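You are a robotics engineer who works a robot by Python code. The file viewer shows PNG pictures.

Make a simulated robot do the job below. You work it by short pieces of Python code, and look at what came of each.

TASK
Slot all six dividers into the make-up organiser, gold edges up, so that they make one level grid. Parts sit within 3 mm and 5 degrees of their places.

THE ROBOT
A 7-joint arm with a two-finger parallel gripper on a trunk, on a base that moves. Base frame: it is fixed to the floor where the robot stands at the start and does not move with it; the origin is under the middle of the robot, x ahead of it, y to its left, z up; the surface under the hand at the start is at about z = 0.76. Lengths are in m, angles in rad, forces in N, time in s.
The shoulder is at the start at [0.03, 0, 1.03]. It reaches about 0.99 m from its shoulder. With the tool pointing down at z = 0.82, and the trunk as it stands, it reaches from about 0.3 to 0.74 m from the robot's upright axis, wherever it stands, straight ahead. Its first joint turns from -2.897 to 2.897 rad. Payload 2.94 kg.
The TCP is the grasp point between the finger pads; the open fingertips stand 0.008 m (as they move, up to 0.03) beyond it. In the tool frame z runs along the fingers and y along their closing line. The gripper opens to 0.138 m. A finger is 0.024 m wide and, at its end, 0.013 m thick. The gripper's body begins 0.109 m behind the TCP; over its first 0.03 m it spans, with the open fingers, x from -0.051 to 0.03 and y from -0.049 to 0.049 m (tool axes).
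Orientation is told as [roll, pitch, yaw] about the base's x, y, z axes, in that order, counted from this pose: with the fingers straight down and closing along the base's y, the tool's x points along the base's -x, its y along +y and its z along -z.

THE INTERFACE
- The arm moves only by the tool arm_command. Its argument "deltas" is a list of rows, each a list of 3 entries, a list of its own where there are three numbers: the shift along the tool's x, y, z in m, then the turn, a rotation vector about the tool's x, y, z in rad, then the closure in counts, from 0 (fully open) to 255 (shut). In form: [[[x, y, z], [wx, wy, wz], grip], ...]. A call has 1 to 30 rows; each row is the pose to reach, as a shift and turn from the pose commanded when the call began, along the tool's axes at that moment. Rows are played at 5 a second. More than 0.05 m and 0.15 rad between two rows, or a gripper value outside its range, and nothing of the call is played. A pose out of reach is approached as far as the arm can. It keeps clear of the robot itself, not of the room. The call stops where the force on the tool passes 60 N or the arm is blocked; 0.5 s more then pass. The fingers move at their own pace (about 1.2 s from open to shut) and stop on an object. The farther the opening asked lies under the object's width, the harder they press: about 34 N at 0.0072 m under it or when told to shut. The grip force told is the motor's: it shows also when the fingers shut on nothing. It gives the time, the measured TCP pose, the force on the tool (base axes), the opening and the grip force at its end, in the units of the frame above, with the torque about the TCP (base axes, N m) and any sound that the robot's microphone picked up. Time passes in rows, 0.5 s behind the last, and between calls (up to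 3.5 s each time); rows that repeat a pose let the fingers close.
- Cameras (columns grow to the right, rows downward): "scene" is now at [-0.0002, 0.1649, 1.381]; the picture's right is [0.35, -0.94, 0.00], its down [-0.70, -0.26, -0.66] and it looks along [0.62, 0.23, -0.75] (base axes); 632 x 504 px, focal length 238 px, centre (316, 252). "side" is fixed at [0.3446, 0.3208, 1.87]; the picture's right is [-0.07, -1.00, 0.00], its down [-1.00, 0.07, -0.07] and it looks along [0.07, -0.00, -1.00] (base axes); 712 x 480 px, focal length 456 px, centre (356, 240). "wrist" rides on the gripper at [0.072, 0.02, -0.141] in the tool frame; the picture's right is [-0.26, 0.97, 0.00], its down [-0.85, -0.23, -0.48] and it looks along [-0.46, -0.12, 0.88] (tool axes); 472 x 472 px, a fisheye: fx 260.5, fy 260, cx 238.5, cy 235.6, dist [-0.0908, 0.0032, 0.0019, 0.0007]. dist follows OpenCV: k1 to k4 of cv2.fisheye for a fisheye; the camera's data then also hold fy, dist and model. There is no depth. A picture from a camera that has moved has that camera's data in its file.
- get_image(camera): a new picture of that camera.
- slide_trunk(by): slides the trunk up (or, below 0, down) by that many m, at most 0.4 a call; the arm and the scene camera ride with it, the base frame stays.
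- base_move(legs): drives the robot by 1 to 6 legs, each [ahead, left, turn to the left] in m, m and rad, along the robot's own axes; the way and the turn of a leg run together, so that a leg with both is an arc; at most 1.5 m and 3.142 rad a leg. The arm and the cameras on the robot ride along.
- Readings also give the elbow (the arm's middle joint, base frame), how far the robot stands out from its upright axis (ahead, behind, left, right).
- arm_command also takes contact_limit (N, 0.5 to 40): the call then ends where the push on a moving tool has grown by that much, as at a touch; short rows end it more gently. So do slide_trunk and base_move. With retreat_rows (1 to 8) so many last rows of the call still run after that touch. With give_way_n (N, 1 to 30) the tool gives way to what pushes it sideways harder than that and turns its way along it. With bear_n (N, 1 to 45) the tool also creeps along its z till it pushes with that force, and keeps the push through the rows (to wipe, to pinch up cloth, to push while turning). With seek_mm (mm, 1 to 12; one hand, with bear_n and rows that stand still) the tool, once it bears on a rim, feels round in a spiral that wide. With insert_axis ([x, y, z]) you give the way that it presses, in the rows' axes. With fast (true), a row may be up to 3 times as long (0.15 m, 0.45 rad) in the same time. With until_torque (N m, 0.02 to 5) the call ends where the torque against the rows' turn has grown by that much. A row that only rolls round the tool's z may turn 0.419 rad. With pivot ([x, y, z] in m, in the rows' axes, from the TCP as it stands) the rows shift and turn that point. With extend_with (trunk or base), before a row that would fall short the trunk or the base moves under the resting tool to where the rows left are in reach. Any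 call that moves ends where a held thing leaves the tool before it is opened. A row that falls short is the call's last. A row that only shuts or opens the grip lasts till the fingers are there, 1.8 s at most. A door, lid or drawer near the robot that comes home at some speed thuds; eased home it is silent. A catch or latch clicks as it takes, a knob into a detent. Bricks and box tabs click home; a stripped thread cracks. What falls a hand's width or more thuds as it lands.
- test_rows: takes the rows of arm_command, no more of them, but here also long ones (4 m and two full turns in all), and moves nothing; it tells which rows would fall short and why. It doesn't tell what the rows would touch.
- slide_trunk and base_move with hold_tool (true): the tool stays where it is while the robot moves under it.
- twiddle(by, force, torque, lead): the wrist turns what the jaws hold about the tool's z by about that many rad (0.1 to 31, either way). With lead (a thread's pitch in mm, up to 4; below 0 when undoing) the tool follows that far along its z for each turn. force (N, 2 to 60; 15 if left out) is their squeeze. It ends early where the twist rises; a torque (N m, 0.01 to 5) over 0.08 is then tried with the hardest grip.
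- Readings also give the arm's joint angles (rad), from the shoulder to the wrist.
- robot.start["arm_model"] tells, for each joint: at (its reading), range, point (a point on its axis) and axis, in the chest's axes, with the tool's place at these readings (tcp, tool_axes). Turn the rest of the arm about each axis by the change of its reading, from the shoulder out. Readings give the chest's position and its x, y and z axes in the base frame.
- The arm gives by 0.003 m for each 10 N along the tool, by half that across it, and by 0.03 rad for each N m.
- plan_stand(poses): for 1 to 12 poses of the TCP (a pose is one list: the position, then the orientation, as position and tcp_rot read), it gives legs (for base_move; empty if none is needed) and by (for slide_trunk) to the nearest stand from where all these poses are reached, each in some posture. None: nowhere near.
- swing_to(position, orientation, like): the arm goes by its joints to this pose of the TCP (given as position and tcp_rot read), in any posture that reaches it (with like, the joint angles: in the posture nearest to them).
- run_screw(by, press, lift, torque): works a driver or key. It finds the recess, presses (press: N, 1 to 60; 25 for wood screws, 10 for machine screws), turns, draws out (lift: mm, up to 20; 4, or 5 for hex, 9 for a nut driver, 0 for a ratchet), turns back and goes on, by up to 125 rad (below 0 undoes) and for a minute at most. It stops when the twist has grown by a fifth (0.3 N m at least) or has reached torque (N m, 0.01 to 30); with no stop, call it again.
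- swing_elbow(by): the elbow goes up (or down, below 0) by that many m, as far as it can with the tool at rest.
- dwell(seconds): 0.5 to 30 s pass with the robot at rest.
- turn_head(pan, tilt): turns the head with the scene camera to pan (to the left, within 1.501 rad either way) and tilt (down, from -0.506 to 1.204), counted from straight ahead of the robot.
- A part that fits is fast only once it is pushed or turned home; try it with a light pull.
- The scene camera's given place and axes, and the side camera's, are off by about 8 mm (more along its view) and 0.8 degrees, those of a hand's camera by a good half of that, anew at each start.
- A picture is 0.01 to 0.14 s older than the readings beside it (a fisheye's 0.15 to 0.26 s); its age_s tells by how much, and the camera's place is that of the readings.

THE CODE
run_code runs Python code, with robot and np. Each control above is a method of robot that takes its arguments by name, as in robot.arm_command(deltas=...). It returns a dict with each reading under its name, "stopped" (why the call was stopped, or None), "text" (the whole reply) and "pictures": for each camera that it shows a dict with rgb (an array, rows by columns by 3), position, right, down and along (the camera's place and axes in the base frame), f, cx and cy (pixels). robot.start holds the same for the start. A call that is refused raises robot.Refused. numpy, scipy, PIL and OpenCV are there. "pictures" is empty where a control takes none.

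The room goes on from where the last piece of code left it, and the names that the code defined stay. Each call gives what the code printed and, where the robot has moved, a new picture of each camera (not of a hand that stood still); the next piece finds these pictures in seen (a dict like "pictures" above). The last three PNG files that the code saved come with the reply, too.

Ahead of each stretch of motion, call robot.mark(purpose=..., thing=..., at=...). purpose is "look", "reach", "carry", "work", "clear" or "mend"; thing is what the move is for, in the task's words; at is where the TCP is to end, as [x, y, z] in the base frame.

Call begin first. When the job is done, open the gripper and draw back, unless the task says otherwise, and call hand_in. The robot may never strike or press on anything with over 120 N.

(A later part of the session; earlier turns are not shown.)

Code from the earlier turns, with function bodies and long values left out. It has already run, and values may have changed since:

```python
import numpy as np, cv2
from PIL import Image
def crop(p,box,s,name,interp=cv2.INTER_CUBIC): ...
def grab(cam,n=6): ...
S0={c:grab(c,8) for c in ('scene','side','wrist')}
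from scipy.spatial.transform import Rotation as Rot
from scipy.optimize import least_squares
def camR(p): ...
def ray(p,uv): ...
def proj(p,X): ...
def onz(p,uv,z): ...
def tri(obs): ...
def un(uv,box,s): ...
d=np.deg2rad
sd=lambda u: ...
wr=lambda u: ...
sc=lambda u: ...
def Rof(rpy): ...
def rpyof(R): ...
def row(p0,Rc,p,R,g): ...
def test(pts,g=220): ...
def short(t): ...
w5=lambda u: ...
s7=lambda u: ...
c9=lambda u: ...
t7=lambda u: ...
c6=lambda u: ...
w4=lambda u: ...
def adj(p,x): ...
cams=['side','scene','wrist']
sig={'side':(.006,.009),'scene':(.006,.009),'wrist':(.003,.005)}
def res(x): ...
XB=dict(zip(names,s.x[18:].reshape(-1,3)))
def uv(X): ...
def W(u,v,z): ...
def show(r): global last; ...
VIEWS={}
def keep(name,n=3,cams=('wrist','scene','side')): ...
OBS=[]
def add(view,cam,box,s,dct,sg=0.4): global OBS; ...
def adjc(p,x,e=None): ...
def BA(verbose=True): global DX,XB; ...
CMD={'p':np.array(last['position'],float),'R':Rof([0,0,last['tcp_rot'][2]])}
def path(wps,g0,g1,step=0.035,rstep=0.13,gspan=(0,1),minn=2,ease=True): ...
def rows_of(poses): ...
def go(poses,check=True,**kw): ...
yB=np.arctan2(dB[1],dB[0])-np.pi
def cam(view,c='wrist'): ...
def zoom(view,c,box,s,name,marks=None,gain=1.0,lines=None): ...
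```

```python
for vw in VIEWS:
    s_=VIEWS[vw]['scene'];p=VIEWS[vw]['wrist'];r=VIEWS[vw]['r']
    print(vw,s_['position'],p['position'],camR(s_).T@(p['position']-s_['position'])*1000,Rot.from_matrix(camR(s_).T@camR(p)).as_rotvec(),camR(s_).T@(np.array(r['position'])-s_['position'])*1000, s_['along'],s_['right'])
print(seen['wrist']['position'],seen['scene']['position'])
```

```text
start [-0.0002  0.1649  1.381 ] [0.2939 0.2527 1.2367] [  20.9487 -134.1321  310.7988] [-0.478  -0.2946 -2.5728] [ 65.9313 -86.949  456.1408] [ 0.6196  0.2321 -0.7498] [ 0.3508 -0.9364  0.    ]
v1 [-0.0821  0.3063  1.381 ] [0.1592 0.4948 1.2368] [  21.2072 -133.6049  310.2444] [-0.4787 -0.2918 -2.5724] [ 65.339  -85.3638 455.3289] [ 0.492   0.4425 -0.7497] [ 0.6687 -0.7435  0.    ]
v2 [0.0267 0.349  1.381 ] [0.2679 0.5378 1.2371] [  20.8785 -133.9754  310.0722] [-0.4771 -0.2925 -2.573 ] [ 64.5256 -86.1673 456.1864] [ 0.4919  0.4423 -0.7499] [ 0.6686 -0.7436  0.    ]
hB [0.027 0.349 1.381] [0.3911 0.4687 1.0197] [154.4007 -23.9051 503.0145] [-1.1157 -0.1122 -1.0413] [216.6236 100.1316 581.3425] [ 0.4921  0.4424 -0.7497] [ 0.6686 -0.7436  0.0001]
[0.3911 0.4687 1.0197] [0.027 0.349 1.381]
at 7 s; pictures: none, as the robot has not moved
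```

```python
Tn_p=np.array([0.0719,0.0203,-0.1408]); Tn_R=Rot.from_rotvec([-0.3465,-0.4555,1.7930]).as_matrix()
def toolcam(dx):
    p={k:v for k,v in S0['wrist'].items() if k in('f','fy','cx','cy','dist','model')}; p['position']=Tn_p; p['right'],p['down'],p['along']=Tn_R.T; return adjc(p,dx)
FO=[((1,-1,'o'),un((430,140),(105,230),14)),((-1,-1,'o'),un((610,502),(105,230),14)),((1,1,'o'),un((147,183),(315,178),14)),((-1,1,'o'),un((200,620),(315,178),14)),
    ((-1,-1,'u'),un((415,878),(105,230),14)),((1,1,'u'),un((437,455),(315,178),14)),((-1,1,'u'),un((457,947),(315,178),14)),
    ((1,-1,'c'),un((337,290),(180,185),12)),((-1,-1,'c'),un((447,595),(180,185),12)),((1,1,'c'),un((768,178),(180,185),12))]
def fingerres(dx,f):
    hw,zo,zu,zc,oo,oc=f; c=toolcam(dx); r=[]
    for (sx,sy,k),u in FO:
        X=[sx*hw,sy*(oc if k=='c' else oo)/2,{'o':zo,'u':zu,'c':zc}[k]]; r+=list((proj(c,X)[0]-u)/0.5)
    return r+[(hw-0.0115)/0.001,(zo-0.008)/0.0007,(oo-0.1378)/0.0007,(oc-0.027)/0.0007]
add('hB','wrist',(370,45),9,{'tNL':(340,143)},0.5); add('hB','wrist',(365,200),9,{'tNR':(266,956)},0.5)
EV={}
def cam(view,c='wrist'): return adjc(VIEWS[view][c],DX[c],EV.get(view) if c=='wrist' else None)
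def BA(verbose=True):
    global XB,DX,EV,FP
    names=sorted({o[2] for o in OBS}); names=[n for n in names if sum(o[2]==n for o in OBS)>1]
    obs=[o for o in OBS if o[2] in names]
    X0=np.array([tri([(VIEWS[o[0]][o[1]],o[3]) for o in obs if o[2]==n])[0] for n in names])
    groups={}
    for o in obs: groups.setdefault((o[0],o[1]),[]).append(o)
    G=[(k,np.array([names.index(o[2]) for o in g]),np.array([o[3] for o in g]),np.array([o[4] for o in g])) for k,g in groups.items()]
    wv=[k[0] for k in groups if k[1]=='wrist']; n0=24+6*len(wv)
    def res(x):
        X=x[n0:].reshape(-1,3); E=x[24:n0].reshape(-1,6); r=[]
        for (vw,c),idx,u,sg in G:
            i=cams.index(c); r+=list(((proj(adjc(VIEWS[vw][c],x[6*i:6*i+6],E[wv.index(vw)] if c=='wrist' else None),X[idx])-u)/sg[:,None]).ravel())
        for i,c in enumerate(cams): r+=list(x[6*i:6*i+3]/sig[c][0])+list(x[6*i+3:6*i+6]/sig[c][1])
        r+=list((E/np.array([.0004]*3+[.0015]*3)).ravel())+fingerres(x[12:18],x[18:24])
        for grp in (('AL','AR','BL','BR','2L','2R','3L','3R','4L','4R','5L','5R','2a','2b','3a','4a','4b','5b'),('tFL','tFR','tNR','tNL')):
            zz=[X[names.index(n),2] for n in grp if n in names]; r+=list((np.array(zz)-np.mean(zz))/.0005)
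        return np.array(r)
    s=least_squares(res,np.r_[np.zeros(18),[0.0115,0.008,-0.012,0.028,0.1378,0.027],np.zeros(6*len(wv)),X0.ravel()],loss='soft_l1',x_scale=0.01)
    cov=np.linalg.inv(s.jac.T@s.jac); sdv=np.sqrt(np.diag(cov))
    XB=dict(zip(names,s.x[n0:].reshape(-1,3))); DX={c:s.x[6*i:6*i+6] for i,c in enumerate(cams)}; EV=dict(zip(wv,s.x[24:n0].reshape(-1,6))); FP=s.x[18:24]
    print('cost',s.cost,len(s.fun)); print(s.x[:24].reshape(4,6),'\n',sdv[:24].reshape(4,6)); print(s.x[24:n0].reshape(-1,6)); print(np.round(fingerres(DX['wrist'],FP),1))
    if verbose:
        for n,e in zip(names,sdv[n0:].reshape(-1,3)): print(n,uv(XB[n]),e)
    for o in obs:
        e=proj(cam(o[0],o[1]),XB[o[2]])[0]-o[3]
        if np.hypot(*e)>1: print('big',o[:3],e)
BA()
```

```text
cost 101.16369539556604 434
[[ 0.0008 -0.0051  0.0052 -0.0042  0.0043 -0.0042]
 [ 0.0069 -0.0065  0.0159  0.0068 -0.0102 -0.0054]
 [ 0.0049 -0.0023 -0.0084 -0.0045  0.0042  0.0044]
 [ 0.0115  0.008  -0.0254  0.0282  0.1384  0.0272]] 
 [[0.0044 0.0053 0.0024 0.005  0.0041 0.0019]
 [0.0015 0.0019 0.0012 0.0026 0.002  0.0012]
 [0.0004 0.0006 0.0013 0.0021 0.002  0.0015]
 [0.0002 0.0007 0.0011 0.0012 0.0009 0.0005]]
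[[-0.     -0.0002  0.0002 -0.0017 -0.001  -0.0002]
 [ 0.0001 -0.0001 -0.0001 -0.0002  0.0003  0.0023]
 [-0.0002 -0.0002  0.0004 -0.0012 -0.0001 -0.001 ]
 [ 0.      0.0003 -0.0012  0.0007 -0.0006  0.    ]]
[-0.5 -0.4 -1.  -2.   1.6  0.4  1.8 -1.4  1.3  0.2 -3.5  1.9 -1.7  0.9  0.5 -0.4  0.8  1.7  0.6 -0.5 -0.   0.   0.8  0.3]
2L [0.1836 0.5478 0.8129] [0.0006 0.0006 0.0016]
2R [0.1909 0.349  0.813 ] [0.0006 0.0008 0.0016]
2a [0.1863 0.4705 0.8132] [0.0006 0.0007 0.0016]
2b [0.1886 0.4082 0.8132] [0.0007 0.0007 0.0016]
3L [0.144  0.5435 0.8132] [0.0006 0.0007 0.0016]
3R [0.1514 0.3442 0.8133] [0.0009 0.0008 0.0016]
3a [0.1464 0.4833 0.8132] [0.0006 0.0006 0.0016]
4L [0.1069 0.5434 0.8131] [0.0006 0.0006 0.0016]
4R [0.1141 0.3441 0.8131] [0.0007 0.0007 0.0016]
4a [0.1093 0.4841 0.8134] [0.0006 0.0006 0.0016]
4b [0.1114 0.4213 0.8134] [0.0006 0.0007 0.0016]
5L [0.0646 0.5396 0.8132] [0.0006 0.0007 0.0016]
5R [0.0722 0.3405 0.8133] [0.0006 0.0007 0.0016]
5b [0.0697 0.4001 0.8133] [0.0007 0.0007 0.0016]
AL [0.2621 0.607  0.813 ] [0.0006 0.0008 0.0016]
AR [0.2728 0.2883 0.813 ] [0.0009 0.0009 0.0016]
BL [0.2211 0.6049 0.8129] [0.0006 0.0007 0.0016]
BR [0.2325 0.2861 0.8132] [0.0008 0.0008 0.0016]
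boardNL [0.0422 0.6046 0.7653] [0.0007 0.0007 0.0018]
boardNR [0.0535 0.276  0.7667] [0.0008 0.0008 0.002 ]
tFL [0.6602 0.555  0.8024] [0.002  0.0016 0.0021]
tFR [0.6421 0.2201 0.8025] [0.0022 0.0013 0.0021]
tNL [0.4485 0.5675 0.8026] [0.0012 0.0011 0.0021]
tNR [0.429  0.2324 0.8026] [0.0014 0.0011 0.002 ]
tabC [0.0048 0.0135 0.7556] [0.0018 0.0023 0.0045]
big ('v1', 'wrist', '5L') [-2.0036  0.1925]
big ('v1', 'wrist', 'BL') [0.9913 0.1551]
big ('v1', 'scene', '4b') [-1.3207 -0.1831]
big ('v2', 'wrist', '2R') [-0.6635 -0.78  ]
big ('v2', 'wrist', 'tNL') [-0.1282  1.6381]
big ('hB', 'wrist', 'tNR') [-1.135   0.1507]
at 7 s; pictures: none, as the robot has not moved
```

```python
c=cam('hB')
def onplane(p,u,X0,n):
    dd=ray(p,u)[0]; return p['position']+dd*((X0-p['position'])@n)/(dd@n)
for k,u in (('2',un((272,720),(130,15),8)),('3',un((688,182),(45,100),8)),('4',un((447,288),(45,100),8)),('5',un((255,410),(45,100),8)),('B',un((440,237),(130,15),8))):
    L,Rr=XB[k+'L'],XB[k+'R']; e=(L-Rr)/np.linalg.norm(L-Rr); n=np.cross(e,[0,0,1])
    X=onplane(c,u,L,e); print(k,'len',np.linalg.norm(L-Rr),'yaw',np.rad2deg(np.arctan2(n[1],n[0])),'bottom far corner rel top centre: n',(X-L)@n*1000,'z',(X-L)[2]*1000)
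# thickness
for a,b in (((332,193),(372,180)),((706,73),(752,63)),((106,740),(150,727)),((835,458),(880,448))):
    print(np.linalg.norm(np.diff(onz(c,[un(a,(130,15),8),un(b,(130,15),8)],0.813),axis=0))*1000)
zoom('hB','wrist',(160,20,260,220),6,'a.png',None,1.3)
zoom('hB','scene',(330,270,480,420),7,'b.png',None,1.1)
```

```text
2 len 0.19897816273983876 yaw 23.50330251518046 bottom far corner rel top centre: n 2.3316366235130648 z -50.33621293419821
3 len 0.19938944841320794 yaw 23.529012419573366 bottom far corner rel top centre: n -4.478258344712956 z -64.13335487769034
4 len 0.19945795888857998 yaw 23.452558492359664 bottom far corner rel top centre: n -6.306635881652696 z -55.93203518415335
5 len 0.1992734090957723 yaw 23.574271544200453 bottom far corner rel top centre: n -0.7319912464880588 z -49.49678609219821
B len 0.3190597813828745 yaw 23.44656661560527 bottom far corner rel top centre: n 3.584695029173778 z -33.207717072374685
4.41547882082889
4.866877133478048
5.173848330468686
4.623852795028115
at 7 s; pictures: a.png, b.png
```

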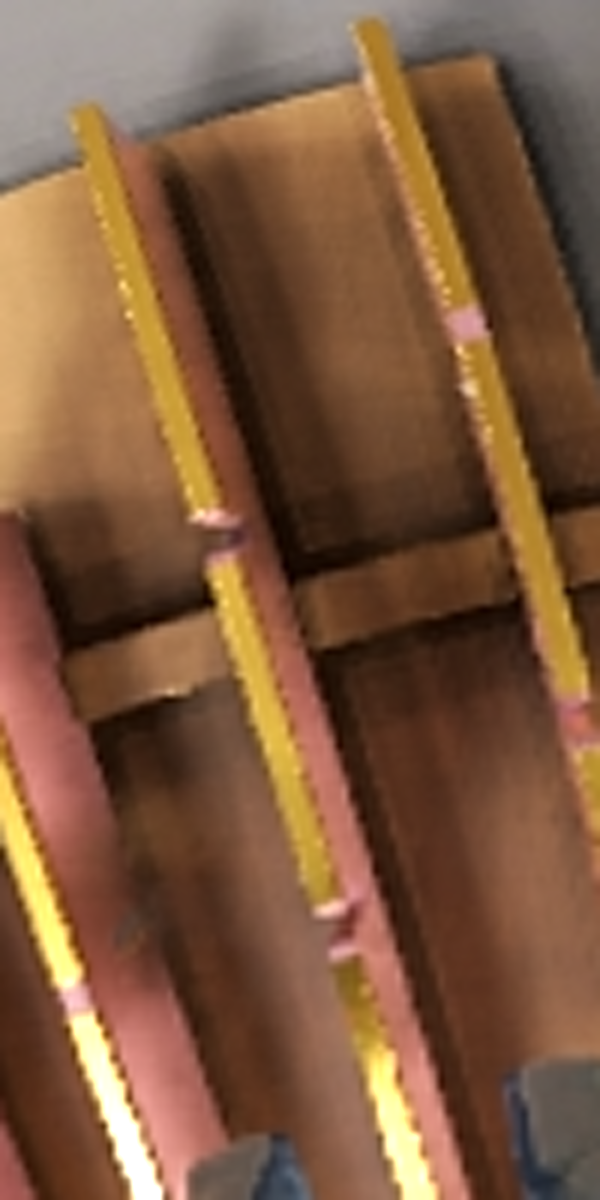

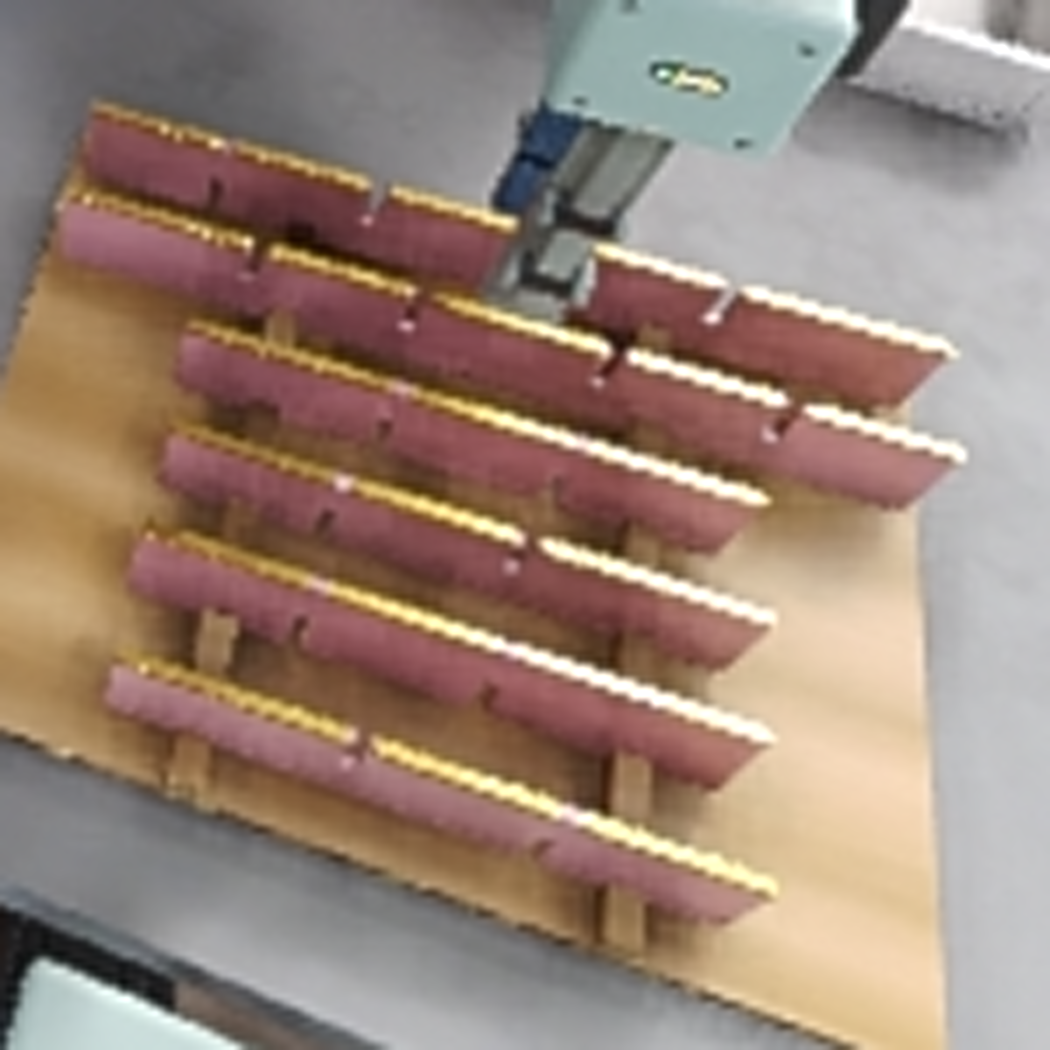

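```python
cs=cam('hB','scene')
for k,ub,ut in (('B',(895,510),(966,456)),('2',(710,553),(770,500)),('3',(718,670),(776,618)),('4',(712,790),(774,741)),('5',(722,922),(778,887))):
    L,Rr=XB[k+'L'],XB[k+'R']; e=(L-Rr)/np.linalg.norm(L-Rr); n=np.cross(e,[0,0,1])
    Xb=onplane(cs,un(ub,(330,270),7),Rr,e);Xt=onplane(cs,un(ut,(330,270),7),Rr,e); print(k,'near bottom corner rel top centre n,z',(Xb-Xt)@n*1000,(Xb-Xt)[2]*1000,'top check',(Xt-Rr)*1000)
for hh in (0.036,0.040,0.044):
  for k,u in (('2',un((272,720),(130,15),8)),('3',un((688,182),(45,100),8)),('4',un((447,288),(45,100),8)),('5',un((255,410),(45,100),8)),('B',un((440,237),(130,15),8))):
    L,Rr=XB[k+'L'],XB[k+'R']; e=(L-Rr)/np.linalg.norm(L-Rr); n=np.cross(e,[0,0,1])
    X=onz(c,u,0.813-hh)[0]; print(hh,k,'n',((X-L)@n*1000).round(1),'e',((X-L)@e*1000).round(1))
nB=np.array([np.cos(d(23.5)),np.sin(d(23.5)),0])
print([ (k,(((XB[k+'L']+XB[k+'R'])/2)@nB*1000).round(1)) for k in 'AB2345'])
```

```text
B near bottom corner rel top centre n,z 2.881459584847694 -55.266666910427695 top check [-1.1208 -0.4849  1.0574]
2 near bottom corner rel top centre n,z 3.039328683484649 -56.71065872224257 top check [-1.2592 -0.5456  4.1413]
3 near bottom corner rel top centre n,z -0.500649806034853 -52.03755015165201 top check [ 0.6581  0.2863 -0.3199]
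4 near bottom corner rel top centre n,z -1.2076011602558756 -53.25311309333325 top check [-1.168  -0.5062  1.4512]
5 near bottom corner rel top centre n,z -1.087048029334913 -45.352247958052814 top check [ 0.7185  0.3128 -1.5037]
0.036 2 n 6.1 e -1.5
0.036 3 n 7.2 e -2.5
0.036 4 n 5.1 e -1.9
0.036 5 n 9.0 e -1.2
0.036 B n 3.3 e 0.9
0.04 2 n 5.1 e -1.1
0.04 3 n 5.6 e -2.1
0.04 4 n 2.8 e -1.5
0.04 5 n 6.1 e -0.8
0.04 B n 2.8 e 2.2
0.044 2 n 4.0 e -0.7
0.044 3 n 3.9 e -1.8
0.044 4 n 0.5 e -1.1
0.044 5 n 3.1 e -0.5
0.044 B n 2.4 e 3.6
[('A', np.float64(561.0)), ('B', np.float64(520.2)), ('2', np.float64(480.8)), ('3', np.float64(441.1)), ('4', np.float64(403.9)), ('5', np.float64(361.7))]
at 7 s; pictures: none, as the robot has not moved
```

```python
def toolpose(c):
    tc=toolcam(DX['wrist']); Rt=camR(c)@camR(tc).T; return c['position']-Rt@tc['position'],Rt
pt,Rt=toolpose(cam('hB')); print('tool by camera',pt,np.rad2deg(rpyof(Rt)),'cmd',CMD['p'],np.rad2deg(rpyof(CMD['R'])))
cB=(XB['BL']+XB['BR'])/2; print(cB,np.rad2deg(yB))
off=pt-CMD['p']; print(off*1000)
yG=d(23.5-90)
tgt=np.array([cB[0],cB[1],0.8205])-off*np.array([1,1,0.5])
robot.mark(purpose='reach',thing='long divider with four upward slots',at=list(map(float,tgt)))
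ps=path([(tgt+[0,0,0.03],[0,0,yG]),(tgt,[0,0,yG])],205,220,step=0.02,gspan=(0,0.5))
ps+= [(ps[-1][0],ps[-1][1],220),(ps[-1][0],ps[-1][1],255),(ps[-1][0],ps[-1][1],255)]
r=go(ps)
v=keep('gB')
zoom('gB','wrist',(100,0,340,380),3,'a.png',None,1.2)
```

```text
tool by camera [0.4024 0.3947 0.878 ] [  0.288   -0.2922 -66.2548] cmd [0.4008 0.395  0.878 ] [  0.       0.     -66.3963]
[0.3966 0.3925 0.813 ] -66.39631082106042
[ 1.6295 -0.3271  0.01  ]
t 9.3 stopped None 
 pos [0.3951 0.3909 0.8199] uv [0.2248 0.4445 0.8199] rpy deg [  0.29  -0.34 -66.41] 
 F [3.2, -0.3, -0.2] M [0.03, -0.11, -0.09] open 0.0042 grip 31.3 
 q [-0.028, 0.246, 0.199, 2.34, -0.101, 0.559, 1.841] elbow uv [0.015  0.3856 1.3702] 
 chest [0.0869, 0.1953, 1.03] [-0.1335  0.3749  1.03  ] base [0.0912, 0.1959, 0.377]
 > mean force: [1.2, 0.2, -0.14]
 > joints allow a turn about the tool's z of: [2.269, -5.76]
 rows 8 meas-cmd mm [ 0.1485 -1.9669 -0.595 ] deg [-0.2 -0.4  0.1]
at 10 s; pictures: scene, wrist, side, a.png
```

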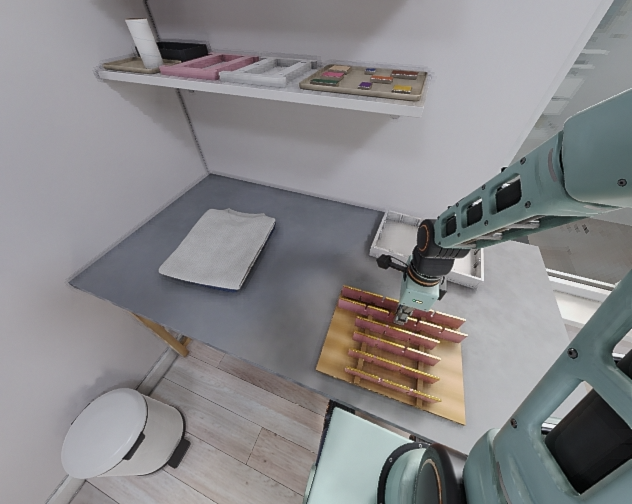

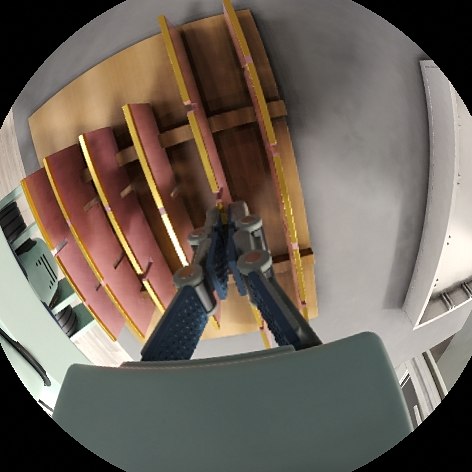

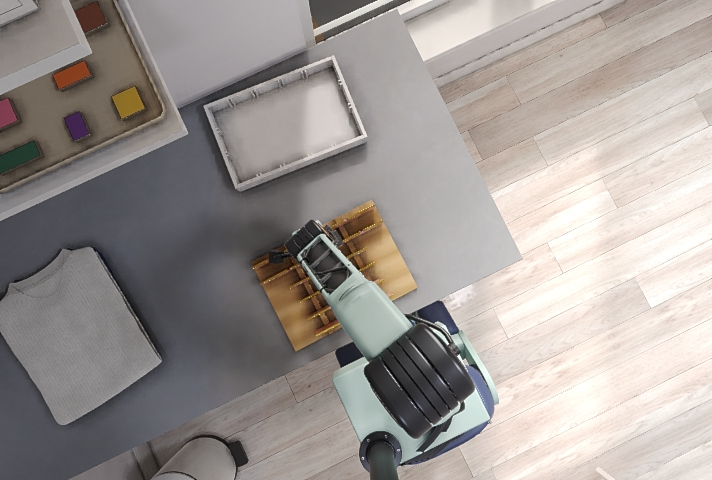

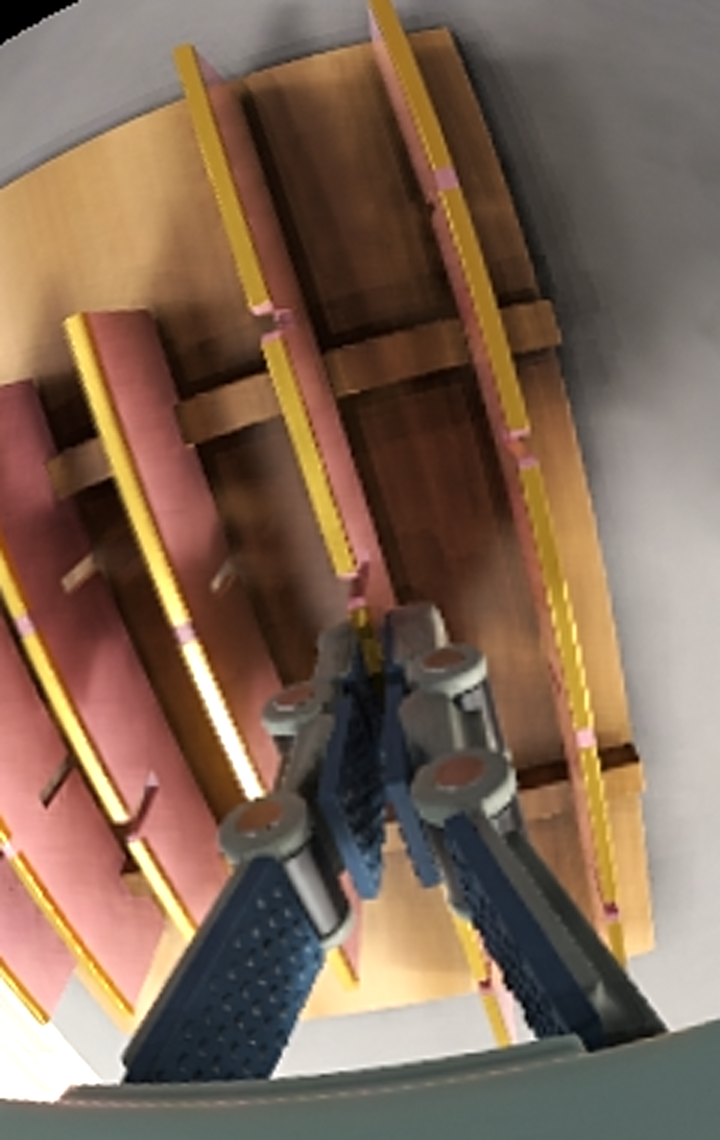

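```python
pt,Rt=toolpose(adjc(VIEWS['gB']['wrist'],DX['wrist'])); print('tool by camera',pt,np.rad2deg(rpyof(Rt)),'cmd',CMD['p'])
tc_=np.mean([XB[n] for n in('tFL','tFR','tNL','tNR')],0); e=XB['tNL']+XB['tFL']-XB['tNR']-XB['tFR']; ty=np.arctan2(e[1],e[0])-np.pi/2; print(tc_,np.rad2deg(ty))
TU=np.array([np.cos(ty),np.sin(ty),0]);TV=np.array([-np.sin(ty),np.cos(ty),0])
tgt=tc_+0.038*TU; tgt[2]=0.885
p0=CMD['p'].copy()
robot.mark(purpose='carry',thing='long divider with four upward slots',at=list(map(float,tgt)))
ps=path([(p0+[0,0,0.03],[0,0,yG]),(p0+[0,0,0.066],[0,0,yG]),(p0+0.02*TU+[0,0,0.08],[0,0,yG+0.25]),(tgt-0.02*TU+[0,0,0.012],[0,0,ty+np.pi/2-0.2]),(tgt,[0,0,ty+np.pi/2])],255,255,step=0.028,rstep=0.138)
print(len(ps))
r=go(ps)
if r:
    v=keep('tB1')
    zoom('tB1','wrist',(0,0,472,472),2.5,'a.png',None,1.0)
```

```text
tool by camera [0.3952 0.3917 0.8213] [  0.3915  -0.2702 -66.5189] cmd [0.395  0.3929 0.8205]
[0.7117 0.4605 0.8025] 18.194374741406257
27
t 15.7 stopped None 
 pos [0.748  0.4707 0.8854] uv [0.5825 0.3901 0.8854] rpy deg [ -0.06   0.23 108.12] 
 F [0.2, 0.3, -0.3] M [0.03, -0.02, -0.01] open 0.0042 grip 31.8 
 q [0.147, 1.122, 0.578, 0.628, -0.52, 1.478, -1.332] elbow uv [0.2327 0.3447 1.161 ] 
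 chest [0.0867, 0.1953, 1.0302] [-0.1337  0.3749  1.0302] base [0.0912, 0.1959, 0.377]
 > joints allow a turn about the tool's z of: [4.538, -1.745]
 rows 27 meas-cmd mm [ 0.2033 -1.6166  0.4   ] deg [-0.2  -0.13 -0.08]
at 16 s; pictures: scene, wrist, side, a.png
```

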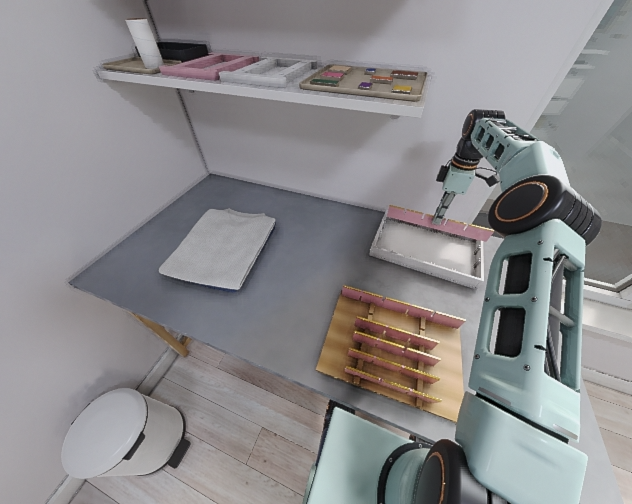

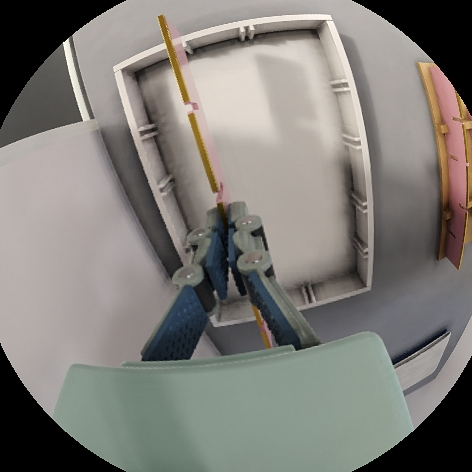

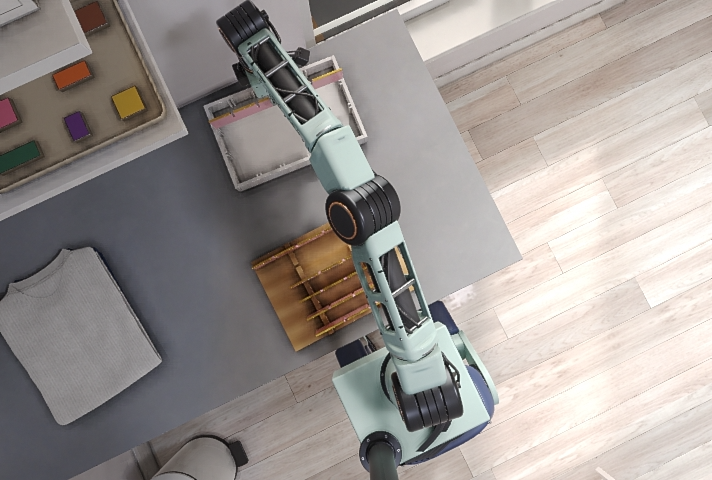

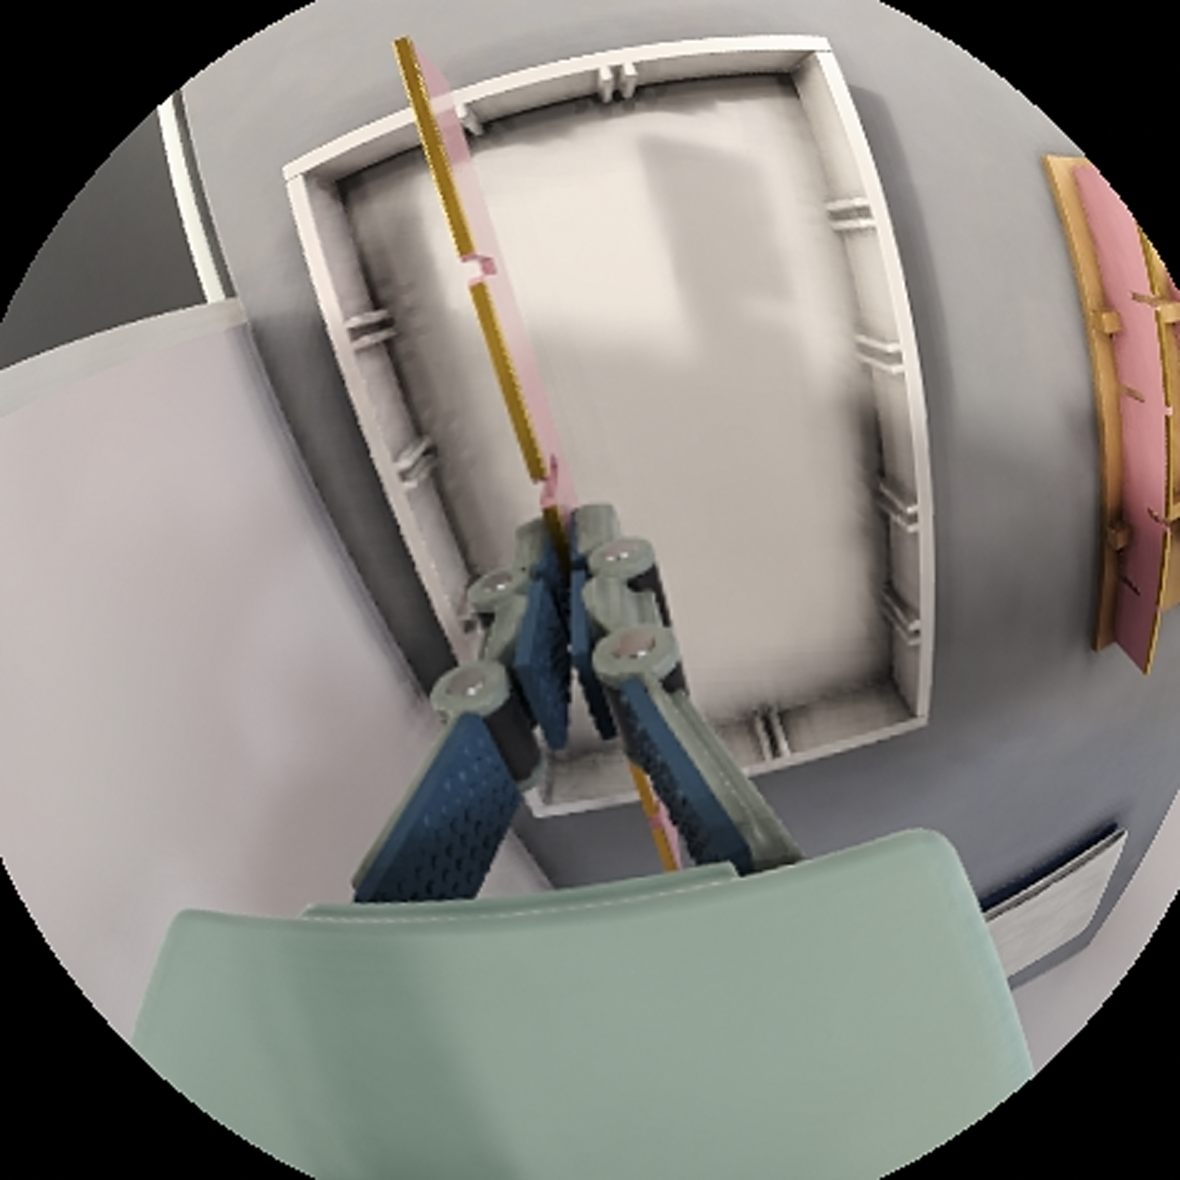

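```python
zoom('tB1','wrist',(105,5,225,105),10,'a.png',XB,1.0)
zoom('tB1','wrist',(225,5,365,105),9,'b.png',XB,1.0)
zoom('tB1','wrist',(280,120,400,320),6,'c.png',XB,1.1)
```

```text
at 16 s; pictures: a.png, b.png, c.png
```

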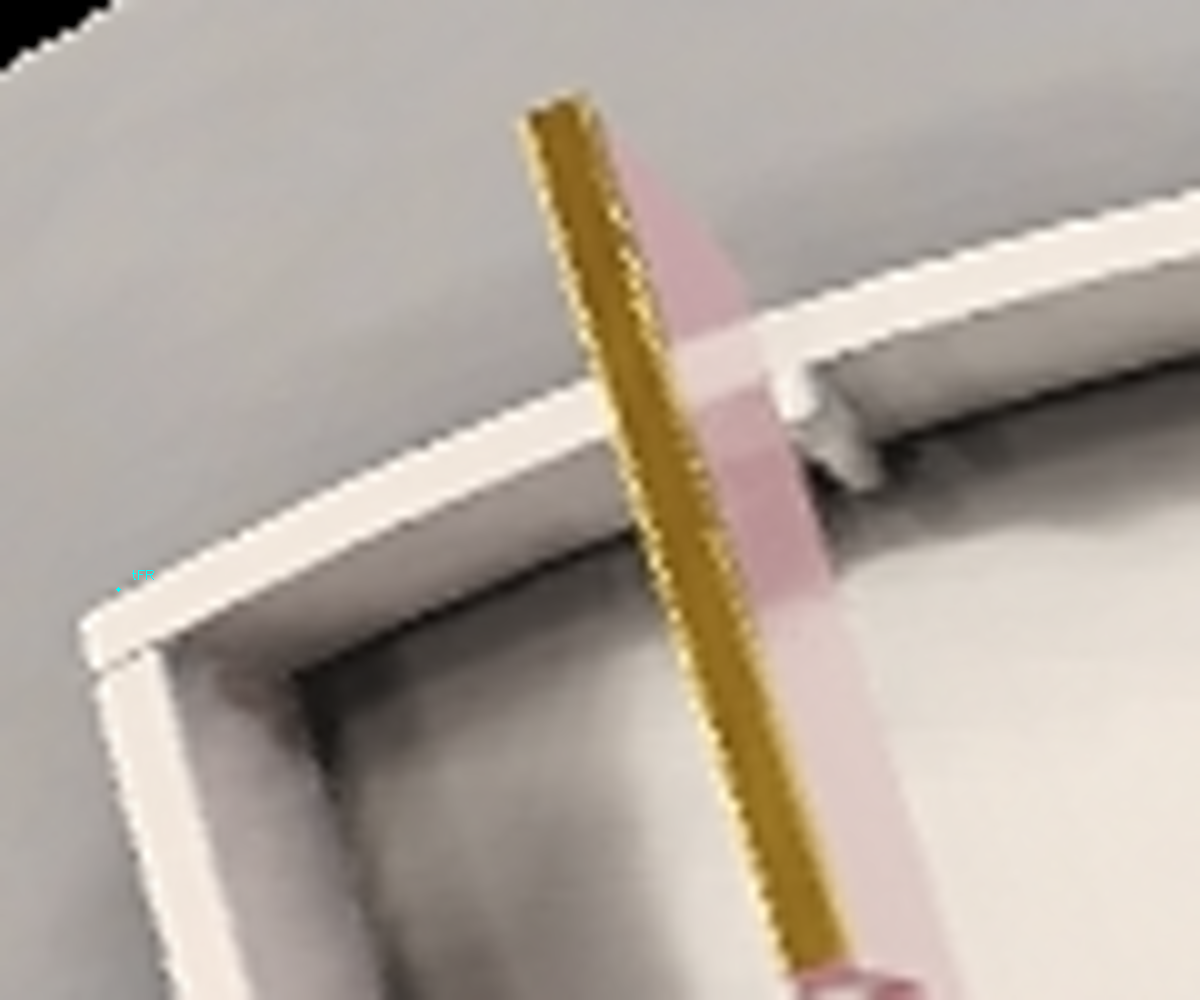

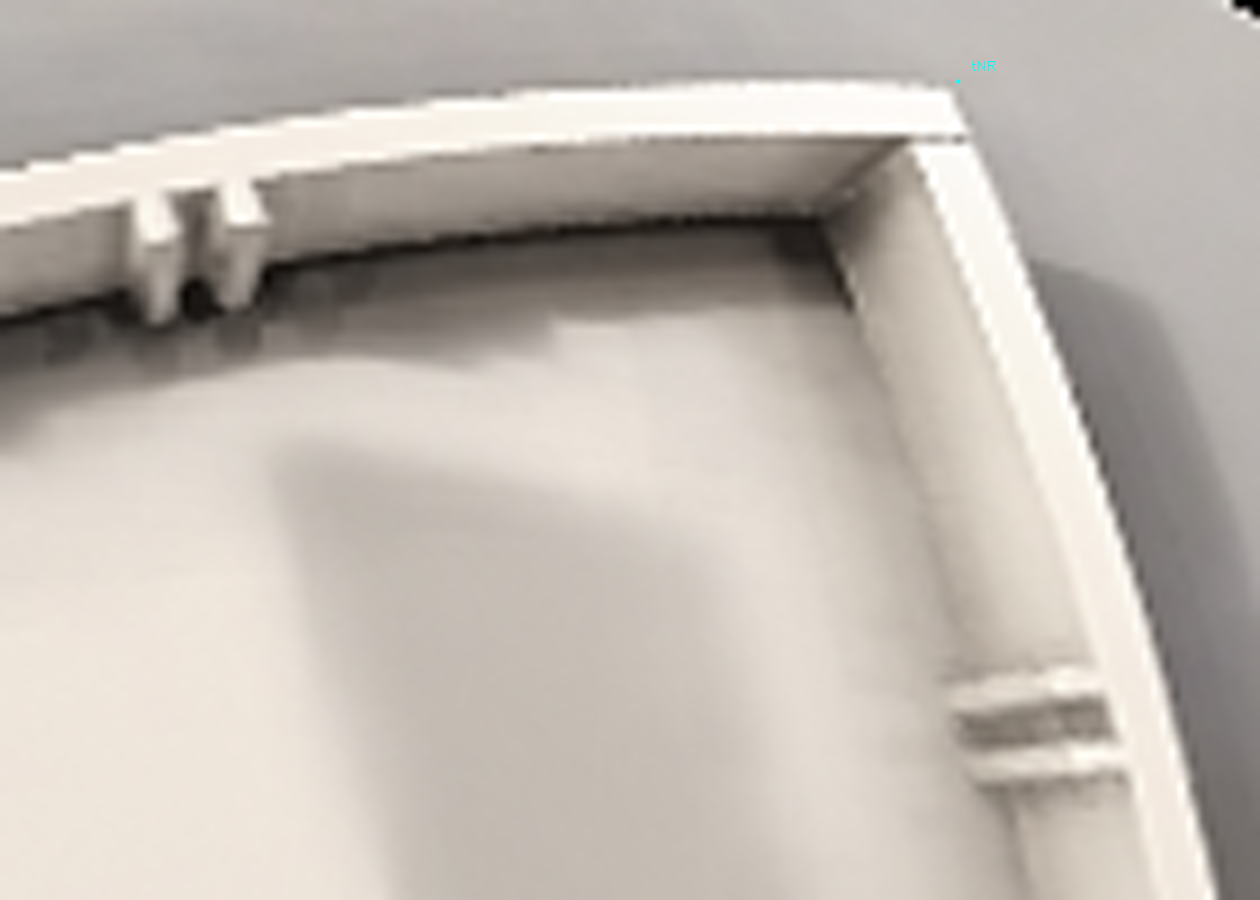

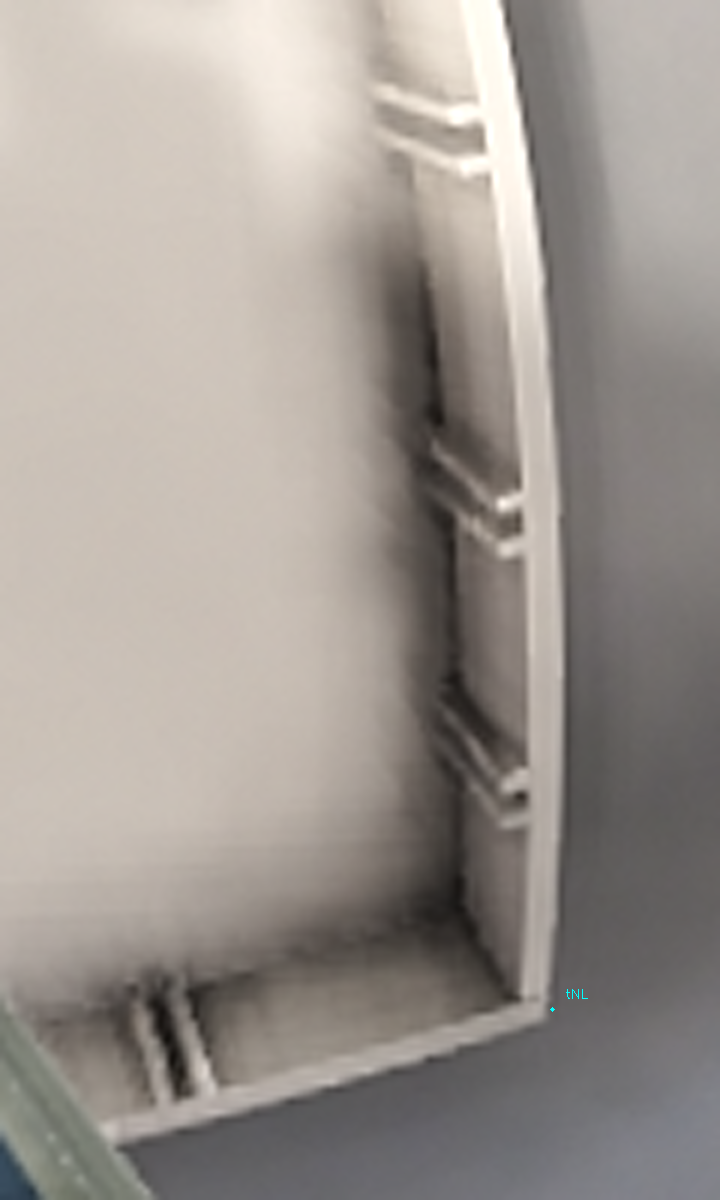

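```python
add('tB1','wrist',(105,5),10,{'tFR':(76,628)},0.4); add('tB1','wrist',(225,5),9,{'tNR':(950,90)},0.4); add('tB1','wrist',(280,120),6,{'tNL':(548,1015)},0.4); add('tB1','wrist',(0,0),2.5,{'tFL':(537,817)},0.7)
add('gB','wrist',(100,0),3,{'2L':(74,316),'2a':(183,634),'3a':(24,626),'2R':(352,987),'4R':(129,1018),'5R':(44,1022)},0.5)
BA(False)
for n in ('tFL','tFR','tNL','tNR'): print(n,uv(XB[n]))
from scipy.ndimage import map_coordinates, gaussian_filter1d
def Rz(a): return np.array([[np.cos(a),-np.sin(a),0],[np.sin(a),np.cos(a),0],[0,0,1]])
def camray(p,u):
    q=dict(p); q['right'],q['down'],q['along']=np.eye(3); return ray(q,u)
def findedge(img,c,A,B,R=2.5,mask=None,pol=0,thr=6,chan=None,t0=0.03,t1=0.97,spacing=2.0):
    ts=np.linspace(t0,t1,200); X=A+np.outer(ts,B-A); u=proj(c,X); L=np.r_[0,np.cumsum(np.linalg.norm(np.diff(u,axis=0),axis=1))]
    if L[-1]<1: return np.zeros((0,2))
    ts=np.interp(np.linspace(0,L[-1],max(2,int(L[-1]/spacing)+1)),L,ts); X=A+np.outer(ts,B-A); u=proj(c,X); tg=proj(c,X+(B-A)*1e-3)-u; tg/=np.linalg.norm(tg,axis=1)[:,None]; nn=np.stack([-tg[:,1],tg[:,0]],1)
    ss=np.arange(-R-1.5,R+1.51,0.125); g=img@np.array(chan if chan is not None else [.3,.5,.2]); out=[]
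    Pp=u[:,None,None,:]+ss[None,:,None,None]*nn[:,None,None,:]+np.array([-1.5,-.75,0,.75,1.5])[None,None,:,None]*tg[:,None,None,:]
    prof=map_coordinates(g,[Pp[...,1],Pp[...,0]],order=3,mode='nearest').mean(2); G=gaussian_filter1d(prof,3.0,axis=1,order=1)*8
    G=np.abs(G) if pol==0 else G*pol
    for i in range(len(u)):
        x,y=u[i]
        if not(3<x<img.shape[1]-4 and 3<y<img.shape[0]-4): continue
        if mask is not None and mask[int(round(y)),int(round(x))]: continue
        gi=G[i]; k=12+np.argmax(gi[12:-12])
        if gi[k]<thr or gi[k]<gi[k-1] or gi[k]<gi[k+1]: continue
        dk=0.5*(gi[k-1]-gi[k+1])/(gi[k-1]-2*gi[k]+gi[k+1]-1e-9); out.append(u[i]+(ss[k]+dk*0.125)*nn[i])
    return np.array(out).reshape(-1,2)
def polymask(polys,shape=(472,472),dil=3):
    m=np.zeros(shape,np.uint8)
    for p in polys: cv2.fillPoly(m,[np.round(np.array(p)).astype(np.int32)],1)
    if shape==(472,472):
        yy,xx=np.mgrid[:472,:472]; m[np.hypot(xx-238.5,yy-235.6)>258]=1
    return cv2.dilate(m,np.ones((2*dil+1,2*dil+1),np.uint8))>0
body=[(70,362),(135,360),(300,343),(370,328),(385,340),(425,472),(50,472)]
fing_closed=[(205,207),(247,199),(265,222),(277,275),(325,345),(275,350),(248,305),(215,315),(190,362),(138,362),(170,275),(186,232)]
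held_long=[(154,13),(166,13),(182,35),(235,205),(275,350),(262,350),(212,205)]
MASK={'tB1':polymask([body,fing_closed,held_long]),
 'hB':polymask([body]),'gB':polymask([body])}
fo_l=[(135,238),(150,265),(122,325),(110,335),(125,365),(92,365),(66,315),(92,268)]; fo_r=[(323,187),(345,187),(380,200),(420,237),(415,290),(380,335),(340,335),(368,280),(327,222)]
for k in ('start','v1','v2'): MASK[k]=polymask([body,fo_l,fo_r])
# parameters: name:[value,prior,sigma]
PR={}
def par(n,v,s,prior=None): PR[n]=[np.atleast_1d(np.array(v,float)).copy(),np.atleast_1d(np.array(v if prior is None else prior,float)).copy(),np.atleast_1d(np.array(s,float))*np.ones(np.size(v))]
for c_ in cams: par('m_'+c_,DX[c_],[sig[c_][0]*1.5]*3+[sig[c_][1]]*3,np.zeros(6))
for vw in VIEWS: par('e_'+vw,EV.get(vw,np.zeros(6)),[.0004]*3+[.0015]*3,np.zeros(6))
par('fing',FP,1)
tc_=np.mean([XB[n] for n in('tFL','tFR','tNL','tNR')],0); e=XB['tNL']+XB['tFL']-XB['tNR']-XB['tFR']; ty=np.arctan2(e[1],e[0])-np.pi/2
par('T0',[*tc_,ty],[.02,.02,.02,.05]); par('Td',[0.1005,0.1605,0.007],.01)
def P_(n): return PR[n][0]
TPOSE={vw:'T0' for vw in VIEWS}
def TW(q,vw,X): t=q[TPOSE[vw]]; return np.array(X)@Rz(t[3]).T+t[:3]
def rim(q,vw,k):
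    b,a,w=q['Td']; o=w*(k[0]=='o'); s=k[1]
    seg={'N':[(-b-o,-a,0),(-b-o,a,0)],'F':[(b+o,a,0),(b+o,-a,0)],'L':[(-b,a+o,0),(b,a+o,0)],'R':[(b,-a-o,0),(-b,-a-o,0)]}[s]
    return TW(q,vw,seg)
def Q(): return {n:v[0] for n,v in PR.items()}
def camq(q,vw,c='wrist'): return adjc(VIEWS[vw][c],q['m_'+c],q['e_'+vw] if c=='wrist' else None)
def cam(vw,c='wrist'): return camq(Q(),vw,c)
rimk=[a+b for a in 'oi' for b in 'NFLR']
ims=[]
for vw,box,s in (('tB1',(100,0,390,340),3.5),):
    zoom(vw,'wrist',box,s,'a.png',None,1.0,[tuple(rim(Q(),vw,k)) for k in rimk])
```

```text
cost 128.23195349724548 466
[[ 0.0019  0.0019  0.0009  0.0025  0.0025 -0.0051]
 [ 0.006  -0.0061  0.0142  0.0096 -0.0103 -0.0067]
 [ 0.0048 -0.0027 -0.0107 -0.0065  0.0058  0.0038]
 [ 0.0116  0.0081 -0.0257  0.0285  0.1399  0.0274]] 
 [[0.0043 0.0041 0.002  0.0038 0.004  0.0016]
 [0.0015 0.0018 0.0011 0.0023 0.0019 0.0011]
 [0.0004 0.0006 0.0013 0.0019 0.0017 0.0014]
 [0.0002 0.0007 0.0011 0.0012 0.001  0.0004]]
[[-0.     -0.0002  0.0003 -0.0015 -0.0015 -0.0004]
 [ 0.0001 -0.     -0.0001 -0.0002 -0.      0.0028]
 [-0.0002 -0.0001  0.0007 -0.001  -0.0003 -0.0006]
 [-0.0002  0.0001 -0.0009  0.0009  0.0002  0.0002]
 [-0.0002 -0.0001 -0.0001 -0.0004  0.0008 -0.0009]
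 [ 0.0012  0.0002 -0.0001  0.0005 -0.0012  0.0033]]
[-0.7 -0.5 -1.2 -2.1  1.1  0.8  1.2 -1.2  1.2  0.1 -4.2  2.4 -2.4  1.3  0.3 -0.5  0.6  1.6  0.  -0.4  0.1  0.1  3.1  0.6]
big ('start', 'wrist', 'tFR') [-0.3005  1.1171]
big ('v1', 'wrist', '5L') [-1.979   0.2095]
big ('v1', 'wrist', 'BL') [1.0168 0.1805]
big ('v1', 'scene', '4b') [-1.295  -0.1665]
big ('v2', 'wrist', 'tNL') [-0.0866  1.5555]
big ('v2', 'wrist', 'tFL') [0.6283 1.1217]
big ('v2', 'wrist', 'tFR') [0.7354 0.807 ]
big ('hB', 'wrist', 'tNR') [-1.0264  0.0349]
big ('tB1', 'wrist', 'tFL') [ 1.003  -0.0026]
big ('gB', 'wrist', '4R') [ 3.8574 -0.3914]
big ('gB', 'wrist', '5R') [3.228  0.6574]
tFL [0.6634 0.5566 0.8042]
tFR [0.6462 0.2206 0.8042]
tNL [0.4486 0.5687 0.8046]
tNR [0.4299 0.233  0.8045]
at 16 s; pictures: a.png
```

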